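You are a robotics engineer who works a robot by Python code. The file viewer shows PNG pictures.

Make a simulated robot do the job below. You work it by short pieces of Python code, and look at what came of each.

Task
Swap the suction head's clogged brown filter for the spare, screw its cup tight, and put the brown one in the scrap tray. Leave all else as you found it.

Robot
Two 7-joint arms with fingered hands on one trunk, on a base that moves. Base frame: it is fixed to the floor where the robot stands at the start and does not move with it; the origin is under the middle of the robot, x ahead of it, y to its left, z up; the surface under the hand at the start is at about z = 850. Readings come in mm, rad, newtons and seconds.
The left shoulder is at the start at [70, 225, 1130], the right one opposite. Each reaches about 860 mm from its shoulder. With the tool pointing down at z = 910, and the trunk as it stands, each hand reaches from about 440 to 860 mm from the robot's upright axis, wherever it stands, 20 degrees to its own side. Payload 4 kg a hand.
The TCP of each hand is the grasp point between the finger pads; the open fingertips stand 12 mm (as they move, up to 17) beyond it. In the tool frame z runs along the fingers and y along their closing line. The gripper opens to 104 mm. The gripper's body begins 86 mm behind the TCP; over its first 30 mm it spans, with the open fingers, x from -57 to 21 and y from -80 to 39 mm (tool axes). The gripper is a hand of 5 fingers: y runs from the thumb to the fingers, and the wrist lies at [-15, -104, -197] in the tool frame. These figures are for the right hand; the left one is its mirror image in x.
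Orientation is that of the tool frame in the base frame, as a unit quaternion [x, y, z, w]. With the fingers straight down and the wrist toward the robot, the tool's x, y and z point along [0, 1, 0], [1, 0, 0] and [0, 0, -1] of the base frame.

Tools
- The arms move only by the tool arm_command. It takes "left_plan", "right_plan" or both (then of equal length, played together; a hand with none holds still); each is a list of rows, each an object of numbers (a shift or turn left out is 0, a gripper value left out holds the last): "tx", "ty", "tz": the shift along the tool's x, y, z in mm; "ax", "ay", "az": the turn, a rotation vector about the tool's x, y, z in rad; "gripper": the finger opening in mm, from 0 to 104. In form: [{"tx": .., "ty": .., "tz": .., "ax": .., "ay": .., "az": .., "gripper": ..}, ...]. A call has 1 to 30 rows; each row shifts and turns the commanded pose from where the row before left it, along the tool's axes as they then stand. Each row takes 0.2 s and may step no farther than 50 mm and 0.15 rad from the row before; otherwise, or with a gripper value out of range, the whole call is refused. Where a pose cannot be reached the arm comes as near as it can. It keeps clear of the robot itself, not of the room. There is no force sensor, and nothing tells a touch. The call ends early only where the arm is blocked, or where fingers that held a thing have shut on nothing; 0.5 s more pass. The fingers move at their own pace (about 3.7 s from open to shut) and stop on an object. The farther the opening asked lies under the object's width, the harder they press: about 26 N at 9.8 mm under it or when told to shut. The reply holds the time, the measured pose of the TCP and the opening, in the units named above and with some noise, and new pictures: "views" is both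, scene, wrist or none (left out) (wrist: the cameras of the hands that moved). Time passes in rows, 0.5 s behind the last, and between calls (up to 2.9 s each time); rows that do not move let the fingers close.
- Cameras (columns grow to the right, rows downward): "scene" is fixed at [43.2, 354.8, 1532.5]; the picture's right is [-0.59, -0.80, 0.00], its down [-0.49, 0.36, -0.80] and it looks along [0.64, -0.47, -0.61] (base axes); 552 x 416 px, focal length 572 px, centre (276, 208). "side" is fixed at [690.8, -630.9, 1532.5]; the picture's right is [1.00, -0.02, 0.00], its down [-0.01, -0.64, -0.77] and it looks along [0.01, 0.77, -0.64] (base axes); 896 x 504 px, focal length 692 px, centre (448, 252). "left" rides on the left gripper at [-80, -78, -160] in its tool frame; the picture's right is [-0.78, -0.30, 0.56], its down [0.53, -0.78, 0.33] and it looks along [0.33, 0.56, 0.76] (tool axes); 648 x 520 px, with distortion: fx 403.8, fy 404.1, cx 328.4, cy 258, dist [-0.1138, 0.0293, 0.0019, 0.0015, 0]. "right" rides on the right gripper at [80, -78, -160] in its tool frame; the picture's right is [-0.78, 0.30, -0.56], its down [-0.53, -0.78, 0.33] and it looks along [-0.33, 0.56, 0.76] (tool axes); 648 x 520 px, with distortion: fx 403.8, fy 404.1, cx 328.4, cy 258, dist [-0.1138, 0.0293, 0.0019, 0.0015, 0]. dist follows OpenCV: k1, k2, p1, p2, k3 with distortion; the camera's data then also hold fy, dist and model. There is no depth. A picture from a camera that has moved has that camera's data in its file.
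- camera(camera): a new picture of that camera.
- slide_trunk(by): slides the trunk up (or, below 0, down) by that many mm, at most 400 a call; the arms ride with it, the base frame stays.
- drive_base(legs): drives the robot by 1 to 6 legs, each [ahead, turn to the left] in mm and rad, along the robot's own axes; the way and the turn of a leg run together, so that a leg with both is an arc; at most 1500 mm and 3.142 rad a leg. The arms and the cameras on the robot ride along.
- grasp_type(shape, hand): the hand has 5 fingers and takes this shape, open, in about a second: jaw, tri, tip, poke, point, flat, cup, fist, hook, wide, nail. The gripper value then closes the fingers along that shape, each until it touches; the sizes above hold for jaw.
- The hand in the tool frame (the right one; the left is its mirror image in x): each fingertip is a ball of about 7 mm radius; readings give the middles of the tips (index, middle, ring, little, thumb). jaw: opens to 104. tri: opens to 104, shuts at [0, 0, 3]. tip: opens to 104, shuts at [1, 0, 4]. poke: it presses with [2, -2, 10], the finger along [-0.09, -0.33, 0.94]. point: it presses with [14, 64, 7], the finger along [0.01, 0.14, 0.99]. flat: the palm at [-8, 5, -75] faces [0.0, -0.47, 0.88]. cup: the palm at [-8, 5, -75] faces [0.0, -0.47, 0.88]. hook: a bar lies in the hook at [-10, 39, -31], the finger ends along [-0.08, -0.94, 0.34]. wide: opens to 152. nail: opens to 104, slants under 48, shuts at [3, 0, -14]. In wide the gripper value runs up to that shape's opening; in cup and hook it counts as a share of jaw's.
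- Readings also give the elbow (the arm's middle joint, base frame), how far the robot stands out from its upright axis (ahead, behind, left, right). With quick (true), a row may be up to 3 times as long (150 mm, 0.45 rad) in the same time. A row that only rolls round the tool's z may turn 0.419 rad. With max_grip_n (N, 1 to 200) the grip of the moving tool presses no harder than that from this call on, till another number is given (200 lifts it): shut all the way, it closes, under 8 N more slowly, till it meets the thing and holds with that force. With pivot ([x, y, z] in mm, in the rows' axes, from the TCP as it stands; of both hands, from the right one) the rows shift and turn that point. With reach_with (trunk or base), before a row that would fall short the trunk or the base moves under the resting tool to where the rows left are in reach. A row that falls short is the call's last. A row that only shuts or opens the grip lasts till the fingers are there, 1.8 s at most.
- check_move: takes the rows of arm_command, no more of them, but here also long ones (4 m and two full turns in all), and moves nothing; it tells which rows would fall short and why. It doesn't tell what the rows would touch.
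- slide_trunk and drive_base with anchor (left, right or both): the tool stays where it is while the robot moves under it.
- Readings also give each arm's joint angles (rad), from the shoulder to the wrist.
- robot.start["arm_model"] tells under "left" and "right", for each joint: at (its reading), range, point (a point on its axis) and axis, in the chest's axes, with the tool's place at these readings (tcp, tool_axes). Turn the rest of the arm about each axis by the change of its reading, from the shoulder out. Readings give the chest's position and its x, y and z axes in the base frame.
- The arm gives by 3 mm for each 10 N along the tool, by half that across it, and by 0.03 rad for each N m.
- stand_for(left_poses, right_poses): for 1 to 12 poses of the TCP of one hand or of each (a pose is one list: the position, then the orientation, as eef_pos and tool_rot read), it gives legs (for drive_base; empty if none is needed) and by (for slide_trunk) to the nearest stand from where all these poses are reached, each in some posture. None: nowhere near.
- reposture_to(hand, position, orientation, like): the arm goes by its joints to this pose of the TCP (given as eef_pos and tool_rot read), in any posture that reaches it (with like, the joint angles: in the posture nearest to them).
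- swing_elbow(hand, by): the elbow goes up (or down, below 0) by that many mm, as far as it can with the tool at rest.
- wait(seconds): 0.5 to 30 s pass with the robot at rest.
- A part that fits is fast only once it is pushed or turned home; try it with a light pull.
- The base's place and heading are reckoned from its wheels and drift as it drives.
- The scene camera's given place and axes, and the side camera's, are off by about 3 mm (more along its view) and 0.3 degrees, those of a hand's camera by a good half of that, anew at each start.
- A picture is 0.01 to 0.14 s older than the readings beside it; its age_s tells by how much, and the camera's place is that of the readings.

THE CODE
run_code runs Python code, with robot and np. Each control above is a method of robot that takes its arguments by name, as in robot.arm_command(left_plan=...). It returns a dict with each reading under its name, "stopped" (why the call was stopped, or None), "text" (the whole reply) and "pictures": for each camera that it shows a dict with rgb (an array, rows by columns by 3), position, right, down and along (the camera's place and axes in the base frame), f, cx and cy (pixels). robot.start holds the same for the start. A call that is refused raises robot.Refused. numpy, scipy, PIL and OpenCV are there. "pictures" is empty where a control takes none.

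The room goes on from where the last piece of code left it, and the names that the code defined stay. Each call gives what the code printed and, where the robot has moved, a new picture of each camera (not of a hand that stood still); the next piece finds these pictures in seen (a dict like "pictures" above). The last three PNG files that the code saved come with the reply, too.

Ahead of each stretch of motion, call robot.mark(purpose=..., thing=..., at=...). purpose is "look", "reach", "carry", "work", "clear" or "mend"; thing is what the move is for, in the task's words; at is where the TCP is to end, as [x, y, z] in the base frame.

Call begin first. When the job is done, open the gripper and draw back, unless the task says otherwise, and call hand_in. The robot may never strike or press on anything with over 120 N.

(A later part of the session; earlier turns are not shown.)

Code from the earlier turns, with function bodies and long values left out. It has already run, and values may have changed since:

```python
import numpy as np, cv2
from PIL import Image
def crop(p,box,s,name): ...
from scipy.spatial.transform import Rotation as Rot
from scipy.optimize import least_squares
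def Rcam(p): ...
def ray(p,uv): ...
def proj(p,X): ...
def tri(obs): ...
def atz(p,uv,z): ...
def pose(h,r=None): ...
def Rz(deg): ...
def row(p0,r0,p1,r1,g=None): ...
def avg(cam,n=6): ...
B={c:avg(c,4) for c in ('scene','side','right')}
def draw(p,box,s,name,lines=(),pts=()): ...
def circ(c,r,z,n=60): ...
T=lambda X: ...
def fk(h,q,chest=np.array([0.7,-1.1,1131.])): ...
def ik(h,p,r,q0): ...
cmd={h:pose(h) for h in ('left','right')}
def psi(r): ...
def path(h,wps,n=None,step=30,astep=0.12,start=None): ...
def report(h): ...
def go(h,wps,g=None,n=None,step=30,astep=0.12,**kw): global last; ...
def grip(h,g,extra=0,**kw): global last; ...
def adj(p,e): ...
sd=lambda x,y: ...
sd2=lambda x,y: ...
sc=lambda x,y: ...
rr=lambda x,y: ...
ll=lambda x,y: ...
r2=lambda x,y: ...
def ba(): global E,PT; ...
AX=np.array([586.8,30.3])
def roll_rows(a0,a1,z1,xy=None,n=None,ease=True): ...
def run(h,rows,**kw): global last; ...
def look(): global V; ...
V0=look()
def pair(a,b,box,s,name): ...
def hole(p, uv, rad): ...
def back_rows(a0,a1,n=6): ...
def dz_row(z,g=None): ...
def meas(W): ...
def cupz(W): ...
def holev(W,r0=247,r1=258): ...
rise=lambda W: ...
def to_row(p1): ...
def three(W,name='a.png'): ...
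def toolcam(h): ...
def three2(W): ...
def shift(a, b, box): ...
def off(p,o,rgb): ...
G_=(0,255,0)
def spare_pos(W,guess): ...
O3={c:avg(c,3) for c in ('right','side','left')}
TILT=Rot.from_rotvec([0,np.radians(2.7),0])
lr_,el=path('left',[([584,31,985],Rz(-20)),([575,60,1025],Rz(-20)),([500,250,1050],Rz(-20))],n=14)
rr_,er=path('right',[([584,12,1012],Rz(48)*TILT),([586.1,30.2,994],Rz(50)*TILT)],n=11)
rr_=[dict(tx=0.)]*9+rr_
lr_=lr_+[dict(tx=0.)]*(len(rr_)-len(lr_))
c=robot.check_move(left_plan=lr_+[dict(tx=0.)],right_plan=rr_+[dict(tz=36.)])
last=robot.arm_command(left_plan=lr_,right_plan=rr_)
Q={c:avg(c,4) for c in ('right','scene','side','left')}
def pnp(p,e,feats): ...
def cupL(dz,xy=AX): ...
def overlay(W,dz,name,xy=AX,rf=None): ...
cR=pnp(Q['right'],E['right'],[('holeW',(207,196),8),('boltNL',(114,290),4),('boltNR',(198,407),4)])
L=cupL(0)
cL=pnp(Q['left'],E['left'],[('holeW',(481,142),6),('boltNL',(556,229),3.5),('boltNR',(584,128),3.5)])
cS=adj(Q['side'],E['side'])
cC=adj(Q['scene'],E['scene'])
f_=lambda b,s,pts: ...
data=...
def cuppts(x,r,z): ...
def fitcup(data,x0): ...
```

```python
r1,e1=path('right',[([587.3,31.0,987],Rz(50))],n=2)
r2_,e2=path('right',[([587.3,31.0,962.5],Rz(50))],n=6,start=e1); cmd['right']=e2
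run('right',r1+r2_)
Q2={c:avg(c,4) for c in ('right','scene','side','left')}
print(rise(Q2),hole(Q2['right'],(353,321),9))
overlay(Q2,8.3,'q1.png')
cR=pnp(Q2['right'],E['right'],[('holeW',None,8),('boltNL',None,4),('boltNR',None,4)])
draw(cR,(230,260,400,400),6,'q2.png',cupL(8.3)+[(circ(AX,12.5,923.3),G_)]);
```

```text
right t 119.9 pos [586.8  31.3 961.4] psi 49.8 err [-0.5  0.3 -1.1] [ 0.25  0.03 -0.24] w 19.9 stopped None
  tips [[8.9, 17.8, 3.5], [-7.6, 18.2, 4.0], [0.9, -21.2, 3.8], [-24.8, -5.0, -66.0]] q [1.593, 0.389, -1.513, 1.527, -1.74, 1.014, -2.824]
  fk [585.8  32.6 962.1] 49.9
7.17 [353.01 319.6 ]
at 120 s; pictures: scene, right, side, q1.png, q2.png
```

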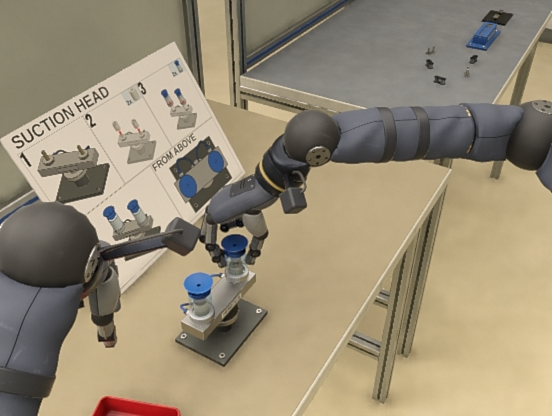

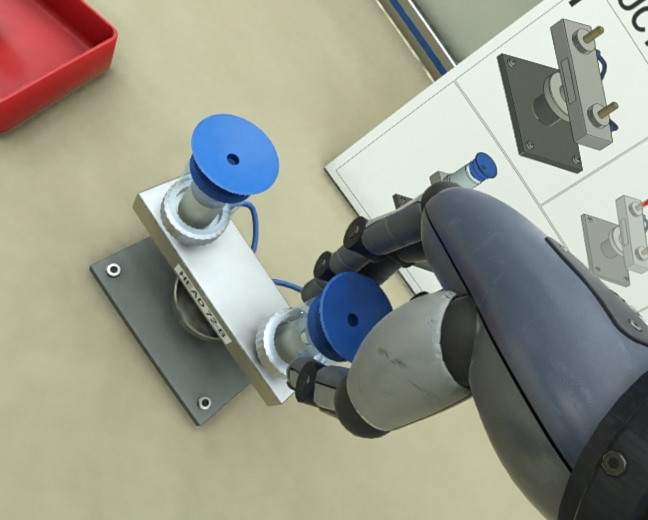

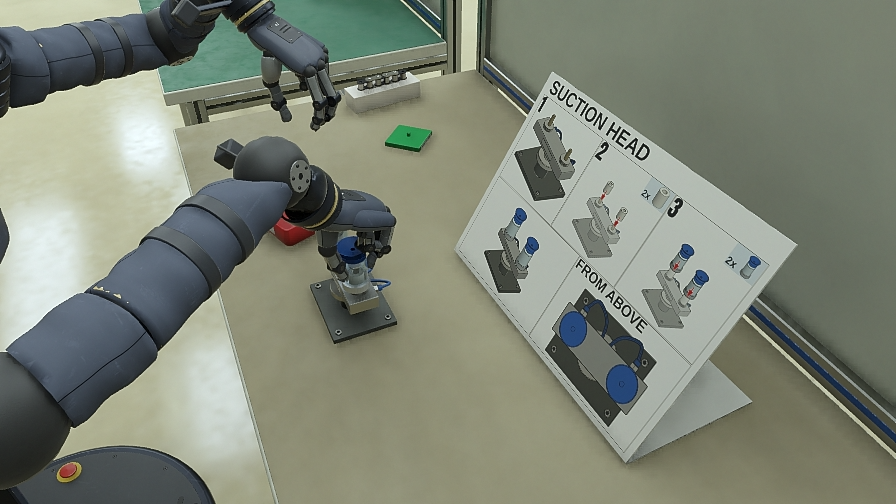

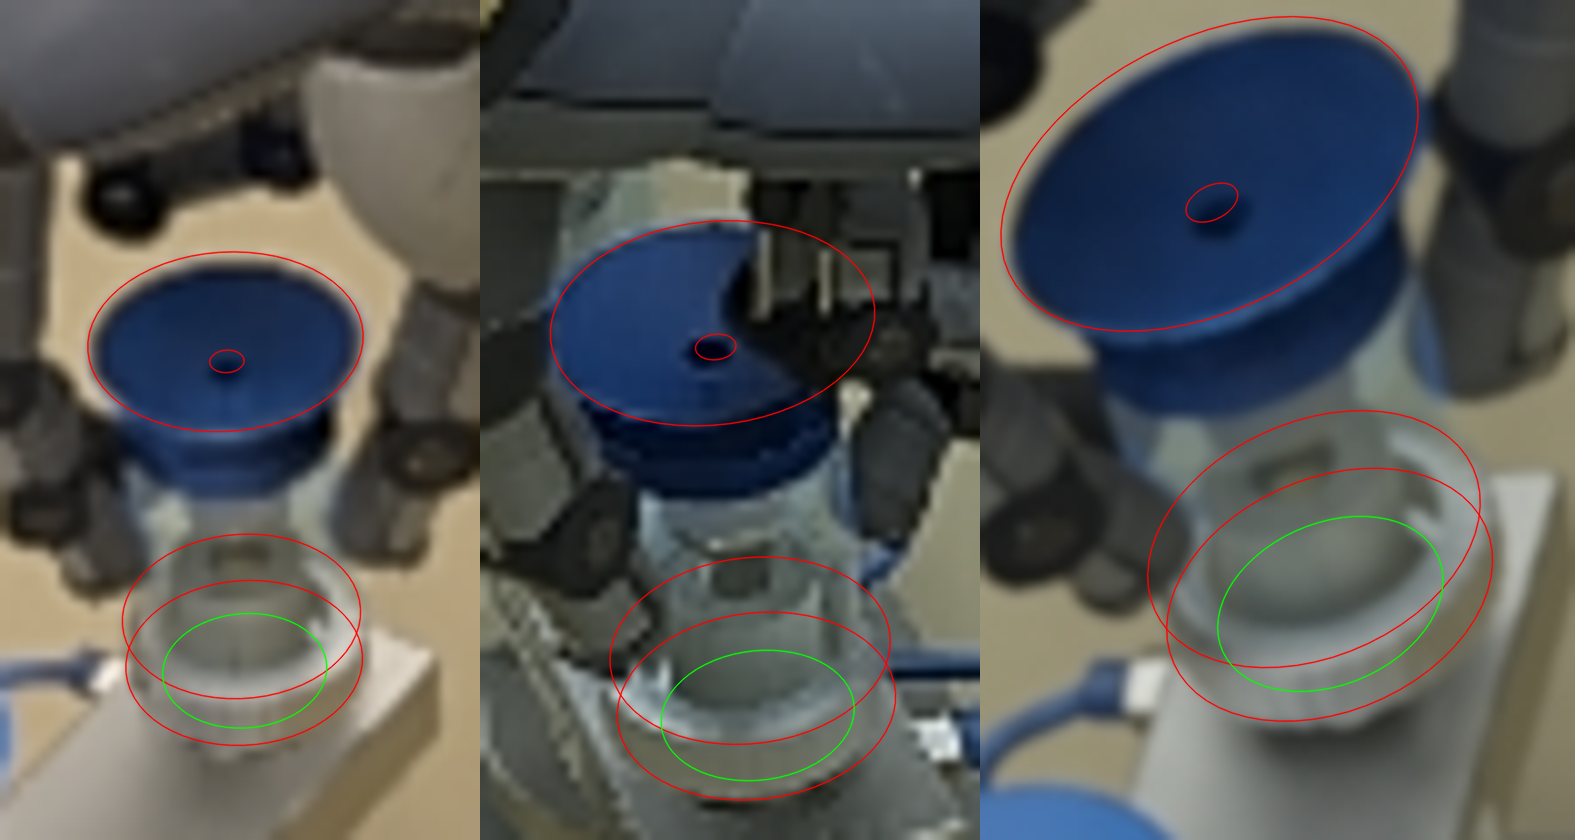

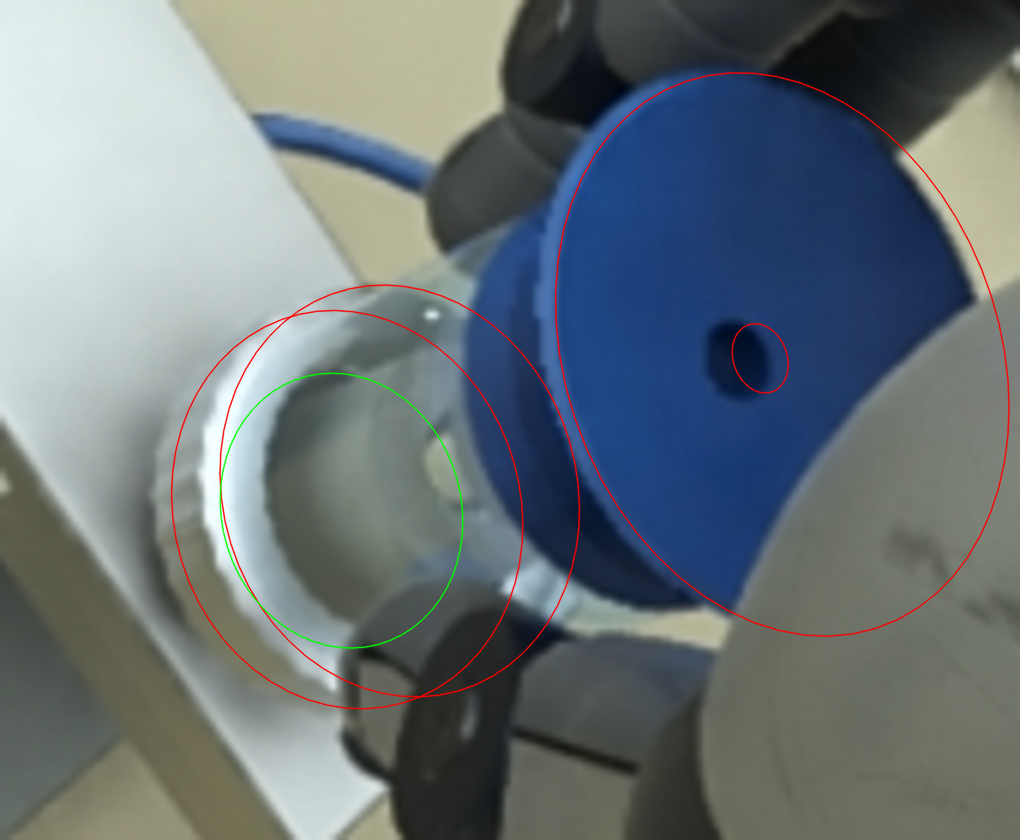

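```python
robot.mark(purpose='work',thing='cup (screw tight)',at=[586.5,30.3,956])
r1,e1=path('right',[([587.7,30.6,958.5],Rz(50))],n=2); cmd['right']=e1
run('right',r1+roll_rows(50,-70,957.3,xy=[586.3,30.0]))
def lheight(W):
    cL=pnp(W['left'],E['left'],[('holeW',(481,142),6),('boltNL',(556,229),3.5),('boltNR',(584,128),3.5)])
    uv=hole(W['left'],proj(cL,np.r_[AX,979.5]),6)
    zs=np.arange(-3,12,.02); q=proj(cL,np.c_[np.tile(AX,(len(zs),1)),977.2+zs]); k=np.linalg.norm(q-uv,axis=1).argmin()
    return round(zs[k],2),uv,(uv-q[k]).round(1)
W1={c:avg(c,4) for c in ('right','scene','side','left')}
print(lheight(Q2),lheight(W1),hole(W1['right'],(353,321),9))
overlay(W1,4.2,'w1.png')
pair(Q2['right'],W1['right'],(245,265,400,395),5,'w2.png')
```

```text
right t 124.1 pos [585.7  30.2 958.1] psi -70.2 err [-0.6  0.2  0.8] [-0.15 -0.49 -0.19] w 20.0 stopped None
  tips [[10.0, 18.1, 4.7], [-7.8, 17.0, 4.0], [2.0, -20.2, 2.1], [-24.8, -5.0, -66.0]] q [1.672, -0.161, -1.653, 1.002, -1.913, 1.993, -0.857]
  fk [584.7  30.4 959.1] -70.1
(np.float64(5.88), array([514.02,  31.37]), array([ 0.2, -0.1])) (np.float64(3.5), array([515.16,  33.6 ]), array([ 0., -0.])) [351.6  319.57]
at 124 s; pictures: scene, right, side, w1.png, w2.png
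```

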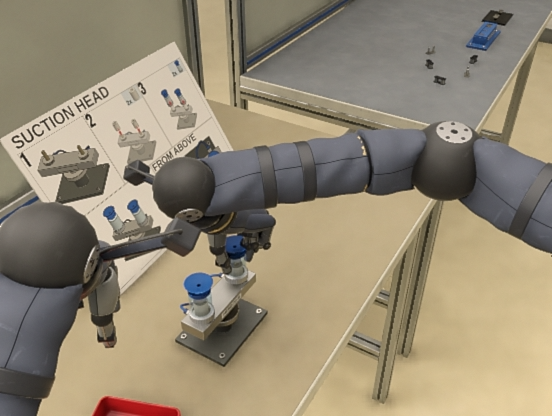

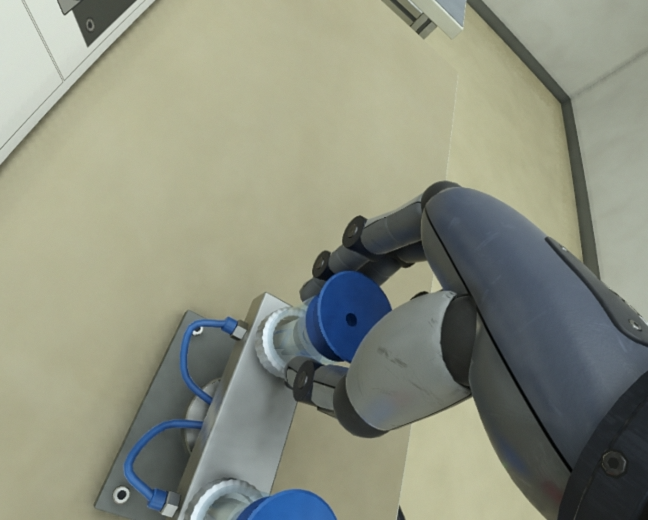

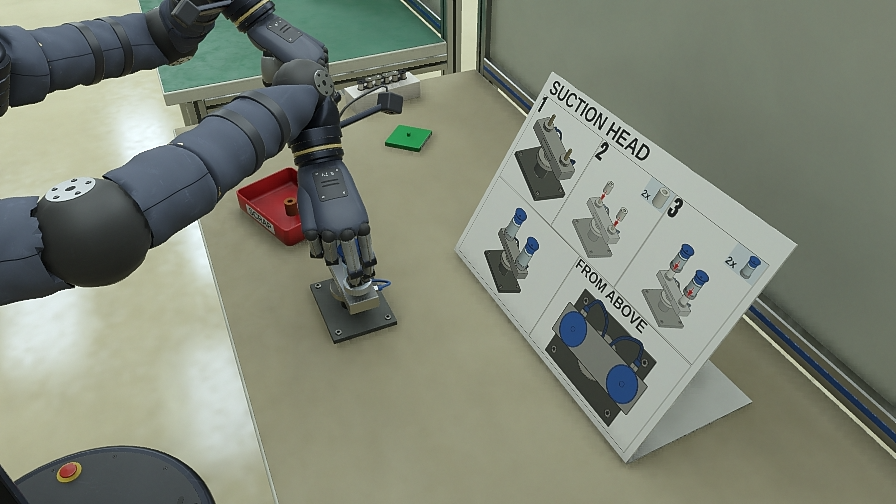

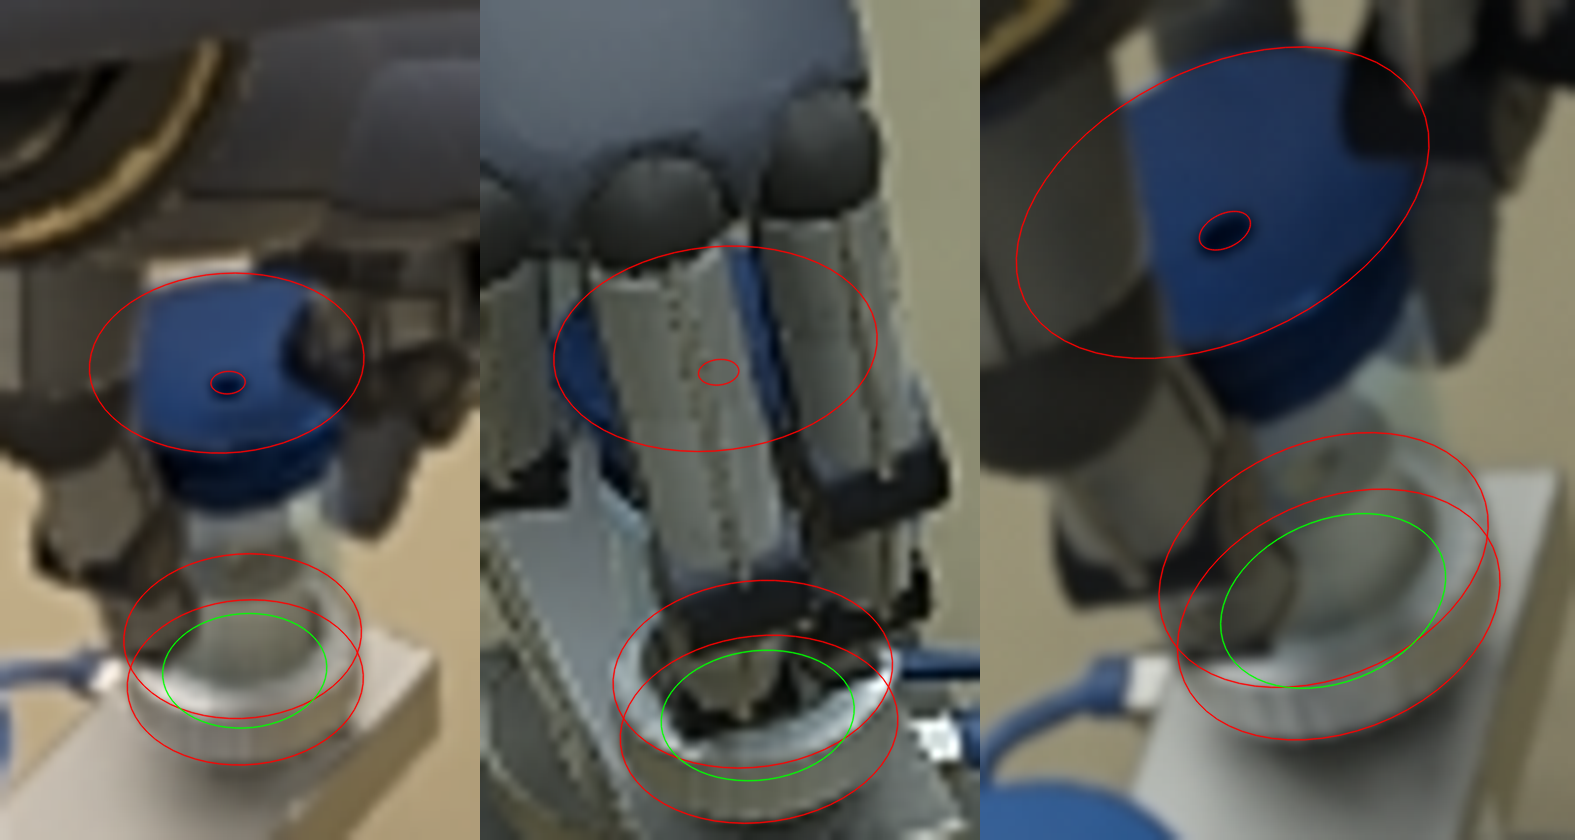

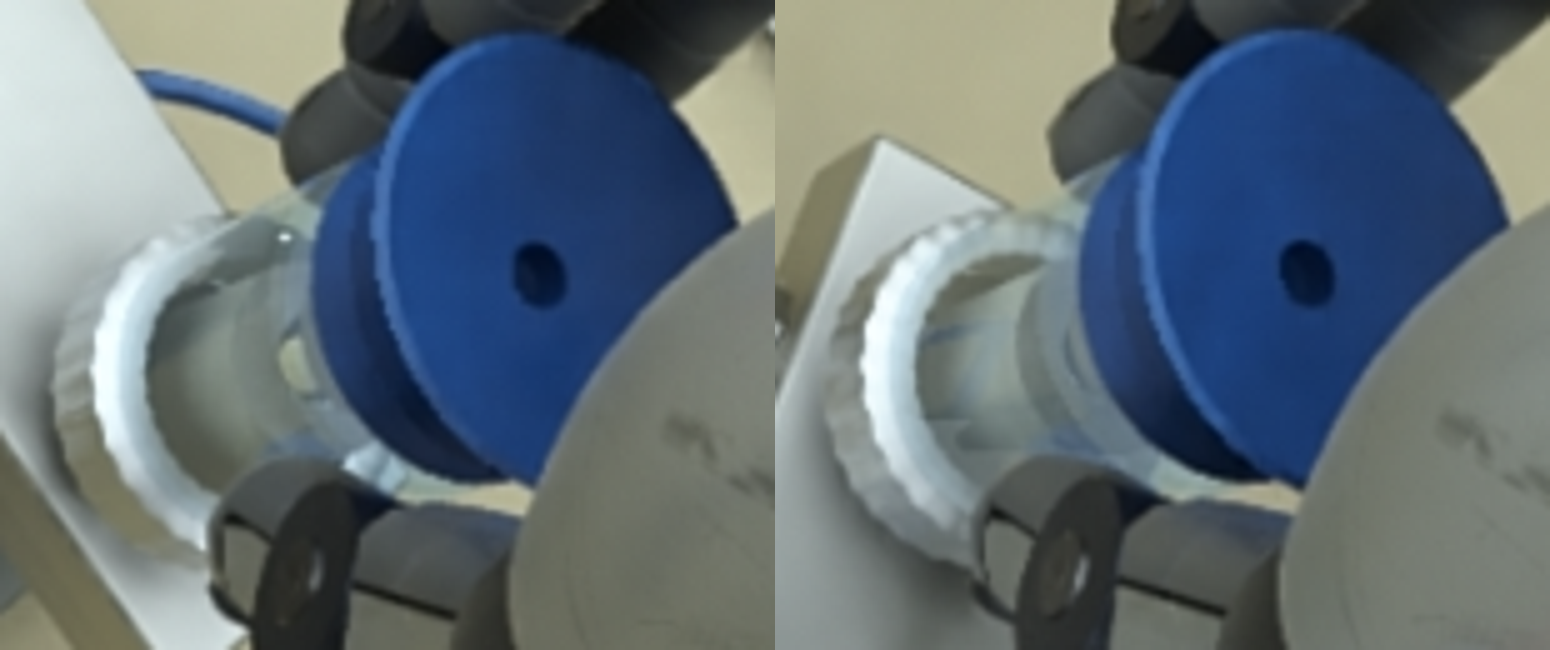

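```python
WS={}
def tighten(k,dz,a1=-70,g=12.,n=None,press=1.2):
    run('right',[dict(gripper=38.)]+back_rows(psi(cmd['right'][1]),50)+to_row([586.6,30.4,955.6+dz]))
    Wa={c:avg(c,3) for c in ('right','scene','side','left')}
    print(' before: side',rise(Wa),cupz(Wa),'left',lheight(Wa),hole(Wa['right'],(353,321),9))
    run('right',[dict(gripper=g)]+roll_rows(50,a1,955.6+dz-press,n=n),max_grip_n=200)
    Wb={c:avg(c,3) for c in ('right','scene','side','left')}
    print(' after: left',lheight(Wb),'scene',hole(Wb['scene'],(234.8,248.7-0.51*(dz-.5)),3),hole(Wb['right'],(353,321),9))
    WS[k]=(Wa,Wb,last)
tighten(2,4.0)
print(hole(W1['scene'],(234.8,246.7),3),hole(V0['scene'],(234.8,248.7),3))
overlay(WS[2][1],3.5,'w3.png')
```

```text
right t 127.0 pos [585.3  30.9 958. ] psi 49.9 err [-1.3  0.5 -1.6] [-0.07  0.15 -0.13] w 36.9 stopped None
  tips [[8.9, 26.4, 4.0], [-8.3, 26.3, 3.5], [0.6, -27.1, 3.4], [-24.9, -6.2, -54.6]] q [1.649, 0.389, -1.604, 1.527, -1.691, 0.955, -2.813]
  fk [585.   30.  958.7] 49.9
 before: side 4.34 [266.73 259.27] left (np.float64(3.32), array([514.46,  34.25]), array([-0.2,  0.1])) [356.1  319.61]
right t 131.6 pos [586.9  30.2 957.8] psi -70.2 err [ 0.3 -0.2 -0.6] [ 0.    0.   -0.19] w 20.3 stopped None
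  tips [[10.3, 17.1, 4.1], [-8.5, 18.5, 3.2], [-0.3, -20.8, 3.4], [-24.5, -3.3, -66.5]] q [1.691, -0.168, -1.689, 0.988, -1.869, 1.972, -0.859]
  fk [585.6  30.8 958.4] -70.2
 after: left (np.float64(2.74), array([515.86,  34.3 ]), array([ 0.2, -0.1])) scene [234.98 247.27] [354.25 320.59]
[234.77 247.01] [234.92 248.97]
at 132 s; pictures: scene, side, w3.png
```

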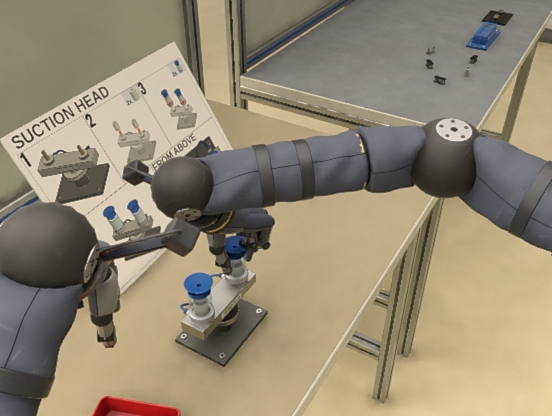

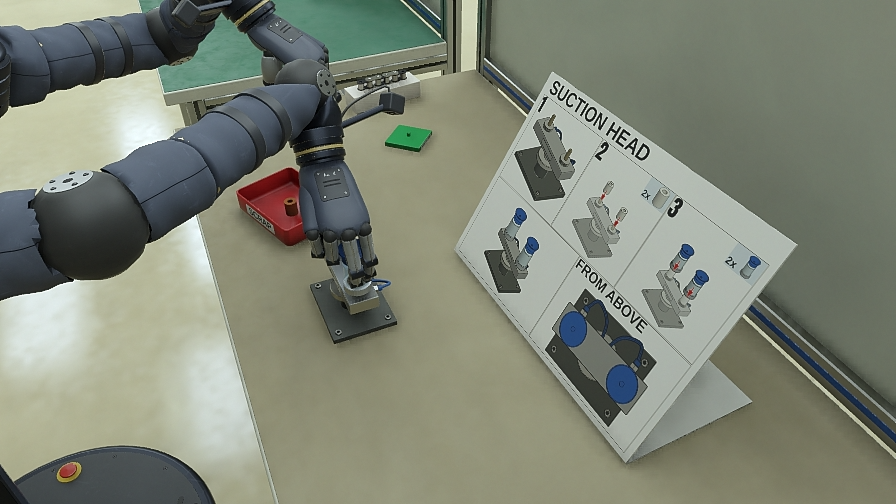

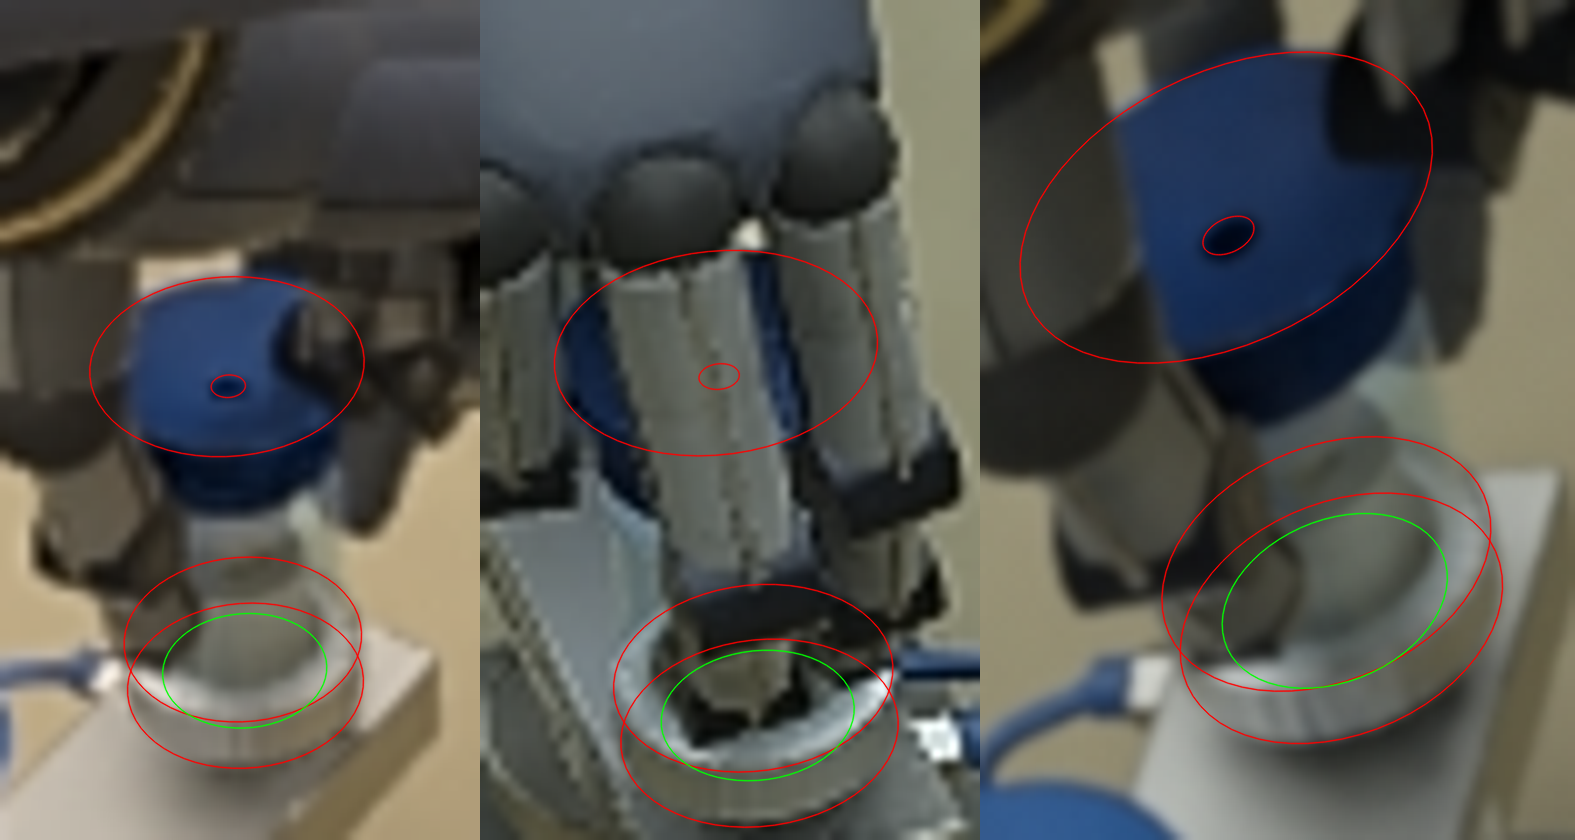

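```python
for k,dz in ((3,3.5),(4,3.0),(5,2.5)):
    tighten(k,dz)
    if last['stopped'] or abs(psi(pose('right')[1])+70)>1: break
overlay(WS[k][1],2.0,'w4.png')
```

```text
right t 134.4 pos [585.1  29.7 958.5] psi 49.9 err [-1.5 -0.7 -0.6] [-0.08 -0.22 -0.13] w 37.5 stopped None
  tips [[8.1, 27.4, 3.8], [-8.0, 26.3, 4.7], [0.1, -27.5, 3.3], [-24.4, -7.2, -56.0]] q [1.655, 0.393, -1.613, 1.532, -1.695, 0.944, -2.808]
  fk [586.1  28.9 958.8] 49.8
 before: side 3.78 [267.12 259.63] left (np.float64(3.2), array([514.45,  34.61]), array([-0.1,  0. ])) [355.01 317.66]
right t 138.8 pos [585.3  31.7 956. ] psi -70.3 err [-1.3  1.3 -1.9] [ 0.06 -0.34 -0.3 ] w 23.1 stopped None
  tips [[9.4, 19.5, 4.2], [-7.4, 19.2, 2.8], [1.0, -18.4, 3.0], [-25.7, -4.6, -65.9]] q [1.695, -0.168, -1.698, 0.991, -1.862, 1.965, -0.852]
  fk [585.8  31.5 957.7] -70.2
 after: left (np.float64(2.46), array([515.86,  34.37]), array([-0.2,  0.1])) scene [235.05 247.79] [356.1 318.1]
right t 141.3 pos [586.   28.9 956.2] psi 50.1 err [-0.6 -1.5 -2.4] [ 0.07 -0.15  0.12] w 39.3 stopped None
  tips [[8.3, 26.5, 4.4], [-9.1, 26.3, 4.5], [0.6, -26.8, 2.9], [-24.7, -7.6, -56.3]] q [1.669, 0.391, -1.637, 1.532, -1.679, 0.925, -2.812]
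  fk [586.1  30.1 957.4] 50.2
 before: side 2.81 [267.21 259.74] left (np.float64(2.48), array([514.83,  35.31]), array([-0.2,  0. ])) [356.15 317.42]
right t 145.6 pos [584.9  31.  956.2] psi -70.1 err [-1.7  0.6 -1.2] [ 0.15 -0.21 -0.08] w 21.6 stopped None
  tips [[8.2, 18.7, 4.1], [-8.4, 18.4, 3.8], [0.7, -19.8, 3.3], [-24.6, -4.2, -64.8]] q [1.707, -0.164, -1.723, 0.998, -1.833, 1.948, -0.846]
  fk [585.7  30.4 955.3] -70.2
 after: left (np.float64(1.36), array([515.82,  35.15]), array([-0.,  0.])) scene [234.82 247.7 ] [354.29 318.4 ]
right t 148.3 pos [585.9  30.2 956.3] psi 50.0 err [-0.7 -0.2 -1.8] [ 0.22 -0.08  0.01] w 38.1 stopped None
  tips [[8.7, 26.4, 3.8], [-8.2, 25.7, 3.9], [1.2, -27.0, 2.5], [-24.9, -6.8, -56.3]] q [1.712, 0.387, -1.698, 1.531, -1.635, 0.88, -2.808]
  fk [584.8  31.3 955.8] 50.1
 before: side 2.48 [267.48 259.9 ] left (np.float64(1.72), array([514.87,  35.89]), array([-0.2,  0.1])) [356.84 316.99]
right t 152.7 pos [585.5  31.  954.8] psi -70.3 err [-1.1  0.6 -2.1] [-0.45 -0.08 -0.3 ] w 22.6 stopped None
  tips [[8.2, 18.7, 3.6], [-10.0, 18.2, 3.4], [0.7, -18.3, 2.5], [-24.9, -4.1, -64.9]] q [1.721, -0.178, -1.754, 0.983, -1.805, 1.936, -0.846]
  fk [584.8  32.3 954.3] -70.3
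 after: left (np.float64(1.22), array([516.11,  35.45]), array([-0.1,  0. ])) scene [234.78 248.03] [357.28 317.27]
at 153 s; pictures: scene, side, w4.png
```

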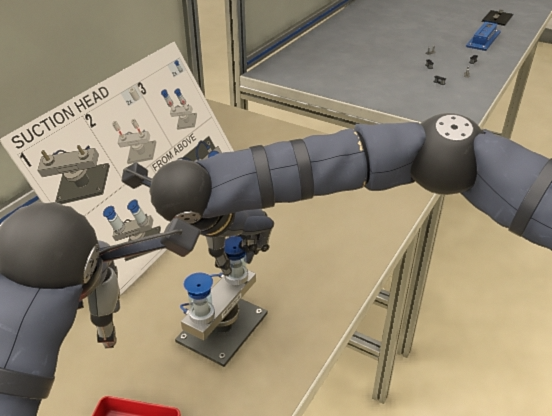

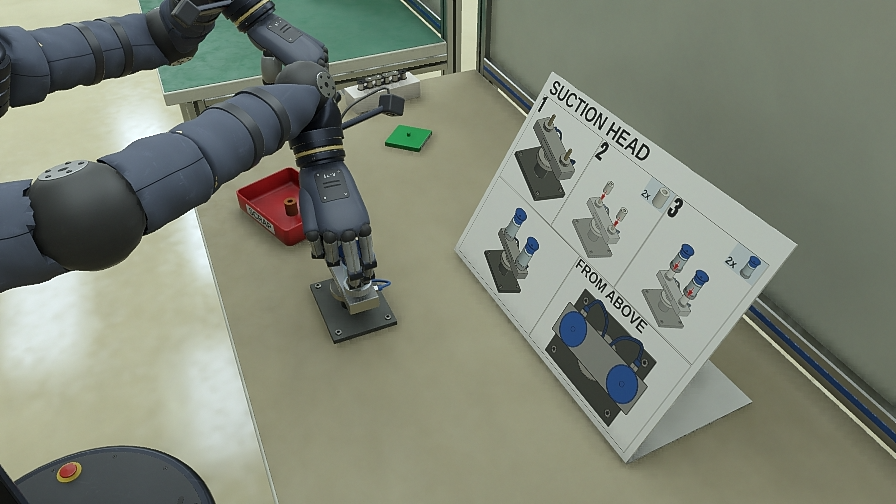

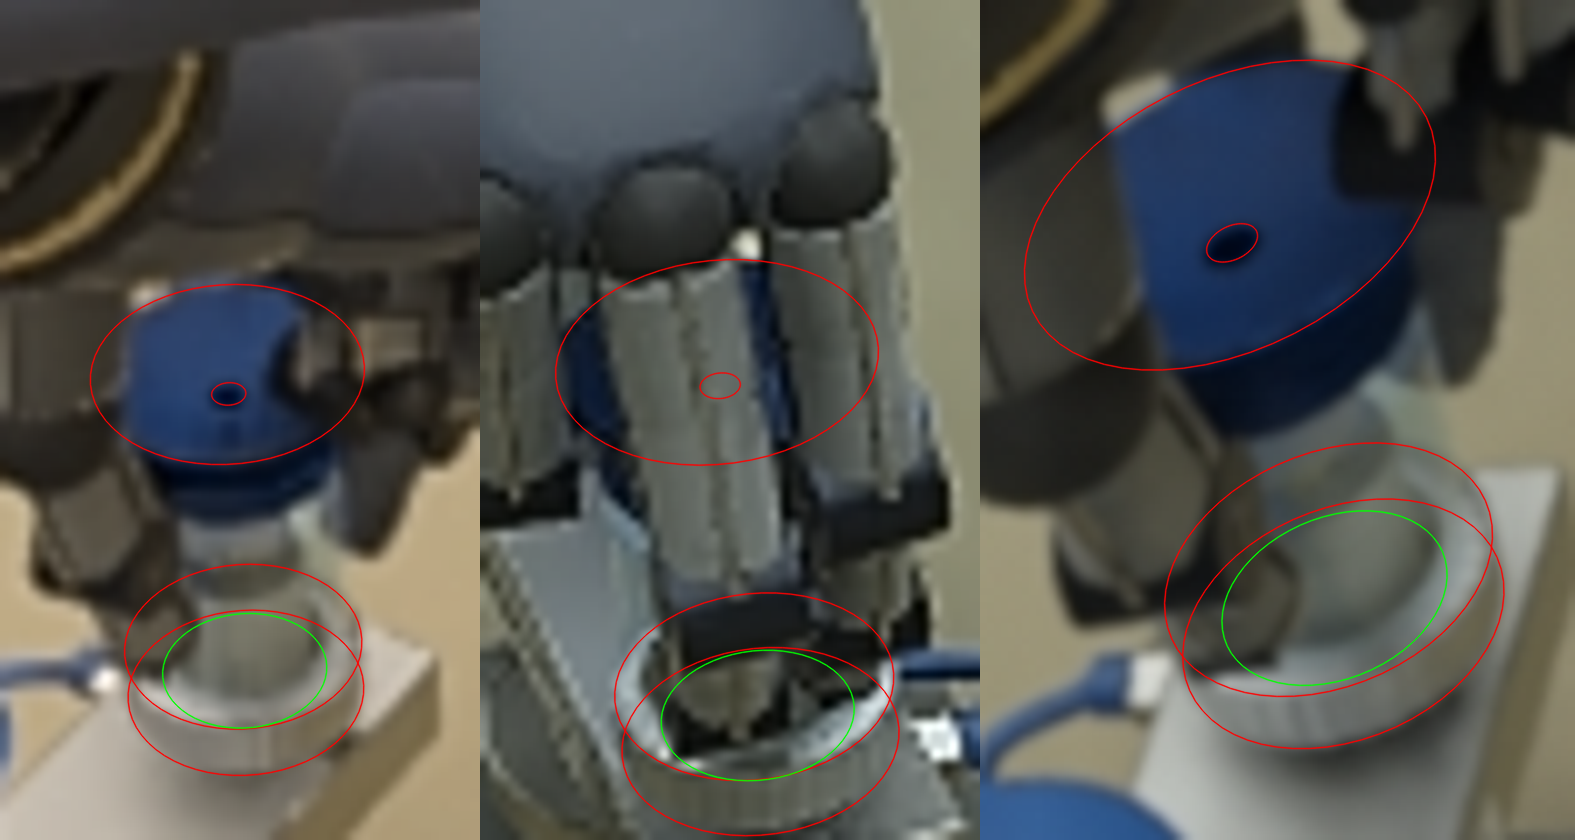

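```python
cmd['right']=(cmd['right'][0]+[-0.9,0.1,-1.8],cmd['right'][1])
for k,dz in ((6,2.0),(7,1.5),(8,1.0)):
    tighten(k,dz,press=0.8)
    if last['stopped'] or abs(psi(pose('right')[1])+70)>1: break
overlay(WS[k][1],0.5,'w5.png')
pair(WS[k][0]['right'],WS[k][1]['right'],(250,295,330,390),9,'w6.png')
```

```text
right t 155.6 pos [587.6  30.5 956.4] psi 49.9 err [ 1.   0.1 -1.2] [-0.15 -0.07 -0.13] w 38.8 stopped None
  tips [[9.0, 24.9, 3.5], [-8.7, 26.3, 4.4], [0.3, -26.3, 2.6], [-24.7, -6.9, -54.8]] q [1.653, 0.389, -1.618, 1.525, -1.691, 0.937, -2.813]
  fk [587.9  30.1 956.8] 49.9
 before: side 2.21 [267.86 260.45] left (np.float64(1.1), array([514.83,  36.45]), array([-0.4,  0.1])) [353.44 317.84]
right t 160.1 pos [584.9  32.3 956.3] psi -70.1 err [-1.7  1.9 -0.5] [-0.19 -0.27 -0.08] w 21.4 stopped None
  tips [[8.2, 18.9, 4.1], [-8.5, 18.3, 3.9], [0.9, -19.6, 2.5], [-25.8, -5.0, -65.4]] q [1.705, -0.171, -1.721, 0.99, -1.841, 1.953, -0.852]
  fk [585.5  31.9 957.2] -70.0
 after: left (np.float64(0.46), array([515.3 ,  36.92]), array([-0.2,  0.1])) scene [234.83 247.96] [352.59 319.12]
right t 163.0 pos [586.2  30.1 956.2] psi 50.1 err [-0.4 -0.3 -0.9] [ 0.22 -0.08  0.12] w 37.3 stopped None
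  tips [[8.1, 25.6, 4.3], [-10.5, 25.9, 4.3], [0.0, -27.7, 3.1], [-25.4, -6.2, -55.2]] q [1.66, 0.391, -1.623, 1.527, -1.681, 0.932, -2.819]
  fk [586.7  31.2 958.5] 50.2
 before: side 1.38 [267.97 260.37] left (np.float64(0.7), array([515.07,  36.86]), array([-0.4,  0.1])) [352.88 318.63]
right t 167.4 pos [585.2  31.4 957.1] psi -70.2 err [-1.4  1.   0.8] [-0.28 -0.4  -0.19] w 20.6 stopped None
  tips [[9.3, 17.5, 4.3], [-9.8, 18.0, 3.3], [0.3, -20.1, 3.2], [-26.1, -5.0, -65.6]] q [1.7, -0.171, -1.714, 0.99, -1.85, 1.957, -0.848]
  fk [585.6  32.3 956.5] -70.2
 after: left (np.float64(0.02), array([515.54,  37.15]), array([-0.2,  0.1])) scene [234.92 248.32] [353.32 319.68]
right t 170.1 pos [587.9  29.6 955.8] psi 50.0 err [ 1.3 -0.8 -0.8] [-0.01 -0.36  0.01] w 38.4 stopped None
  tips [[9.2, 25.8, 3.8], [-8.4, 25.6, 4.0], [-0.1, -27.8, 2.5], [-25.0, -7.0, -55.0]] q [1.688, 0.389, -1.663, 1.532, -1.669, 0.906, -2.805]
  fk [586.9  30.  957.1] 50.0
 before: side 0.89 [268.14 260.58] left (np.float64(-0.12), array([515.57,  37.7 ]), array([-0.3,  0.1])) [352.47 318.86]
right t 174.5 pos [586.9  30.2 955.3] psi -70.1 err [ 0.3 -0.2 -0.5] [-0.11 -0.02 -0.08] w 20.1 stopped None
  tips [[8.9, 17.4, 3.9], [-8.7, 17.2, 2.7], [0.8, -21.2, 2.7], [-24.8, -4.0, -65.8]] q [1.703, -0.169, -1.721, 0.99, -1.84, 1.953, -0.853]
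  fk [585.9  30.7 954.6] -70.1
 after: left (np.float64(-0.6), array([516.34,  37.17]), array([-0.2,  0.1])) scene [234.84 248.66] [351.91 321.72]
at 174 s; pictures: scene, side, w5.png, w6.png
```

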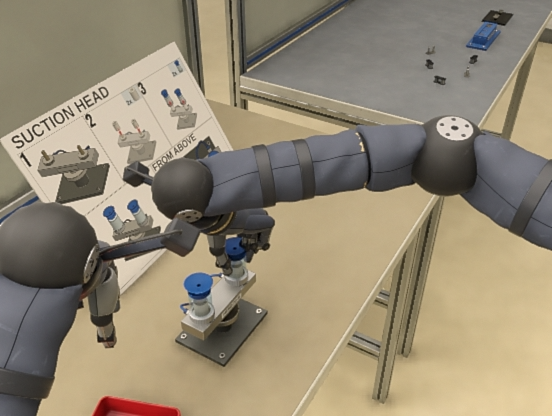

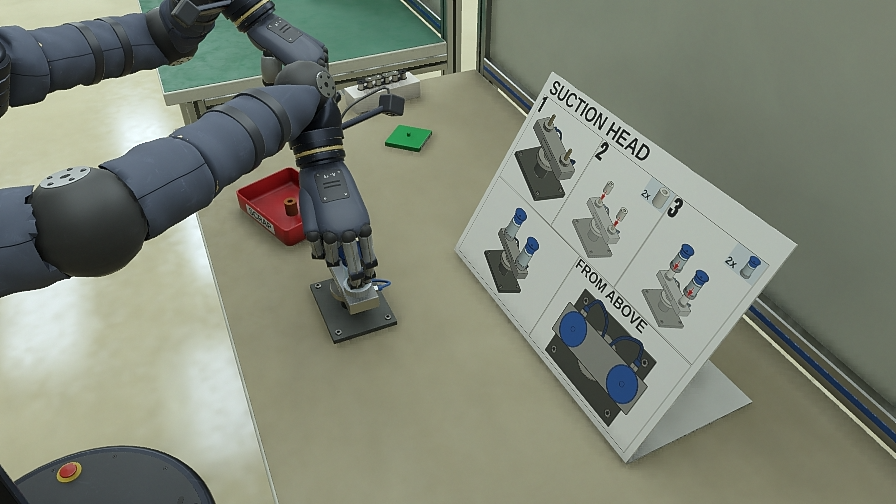

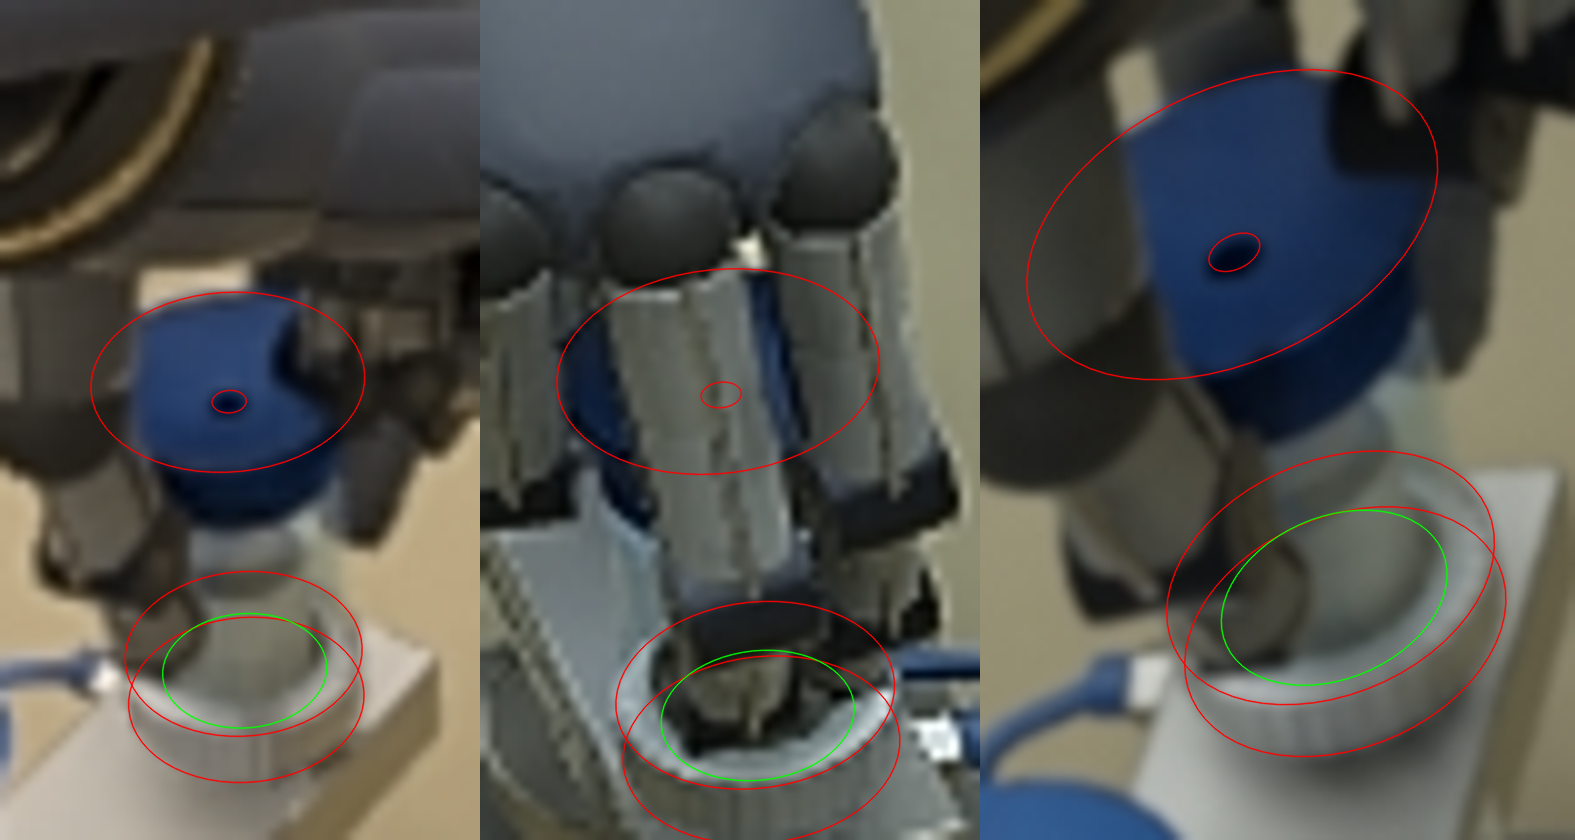

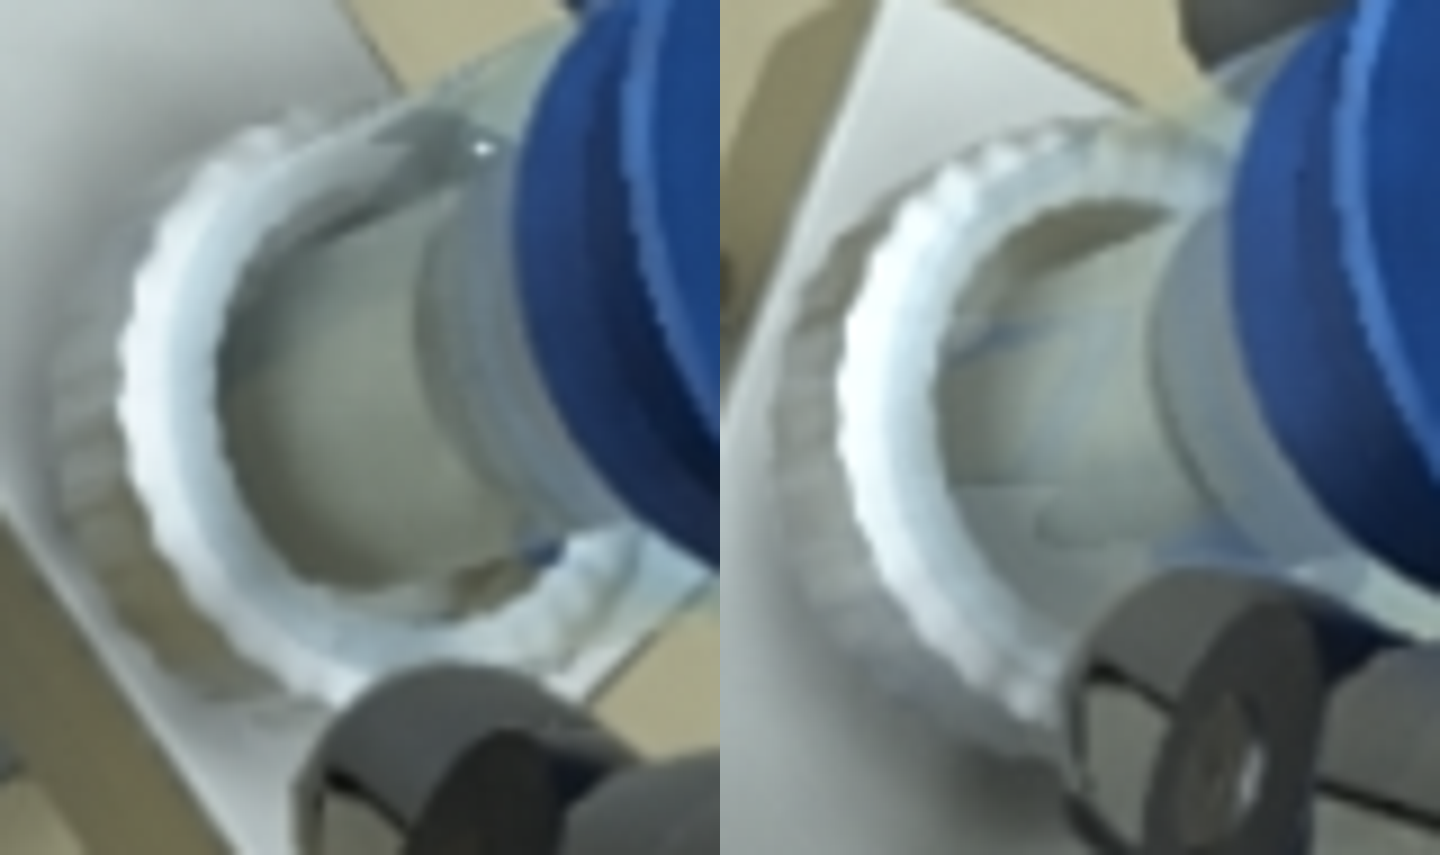

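```python
tighten(9,0.5,press=0.8,n=19)
overlay(WS[9][1],0,'w7.png')
pair(V0['scene'],WS[9][1]['scene'],(210,228,265,295),12,'w8.png')
pair(V0['right'],WS[9][1]['right'],(245,265,400,395),5,'w9.png')
```

```text
right t 177.3 pos [587.5  30.2 955. ] psi 49.9 err [ 0.9 -0.2 -1.1] [-0.04 -0.11 -0.09] w 39.1 stopped None
  tips [[8.2, 25.5, 4.0], [-8.1, 26.1, 4.8], [0.2, -26.9, 3.6], [-25.3, -6.2, -54.8]] q [1.686, 0.387, -1.663, 1.525, -1.662, 0.908, -2.813]
  fk [586.6  29.3 955.6] 50.0
 before: side 0.63 [268.48 260.94] left (np.float64(-0.44), array([515.21,  37.97]), array([-0.2,  0.1])) [351.21 317.42]
right t 182.1 pos [585.3  31.  955.4] psi -69.7 err [-1.3  0.6  0.1] [-0.23 -0.04  0.28] w 21.4 stopped None
  tips [[10.3, 17.6, 4.1], [-8.1, 18.3, 3.3], [-4.5, -19.6, 2.8], [-25.1, -4.8, -66.5]] q [1.698, -0.169, -1.71, 0.988, -1.854, 1.957, -0.862]
  fk [585.8  31.7 955.6] -69.8
 after: left (np.float64(-1.06), array([515.78,  38.23]), array([-0.2,  0. ])) scene [234.9  248.88] [352.37 320.72]
at 182 s; pictures: scene, side, w7.png, w8.png, w9.png
```

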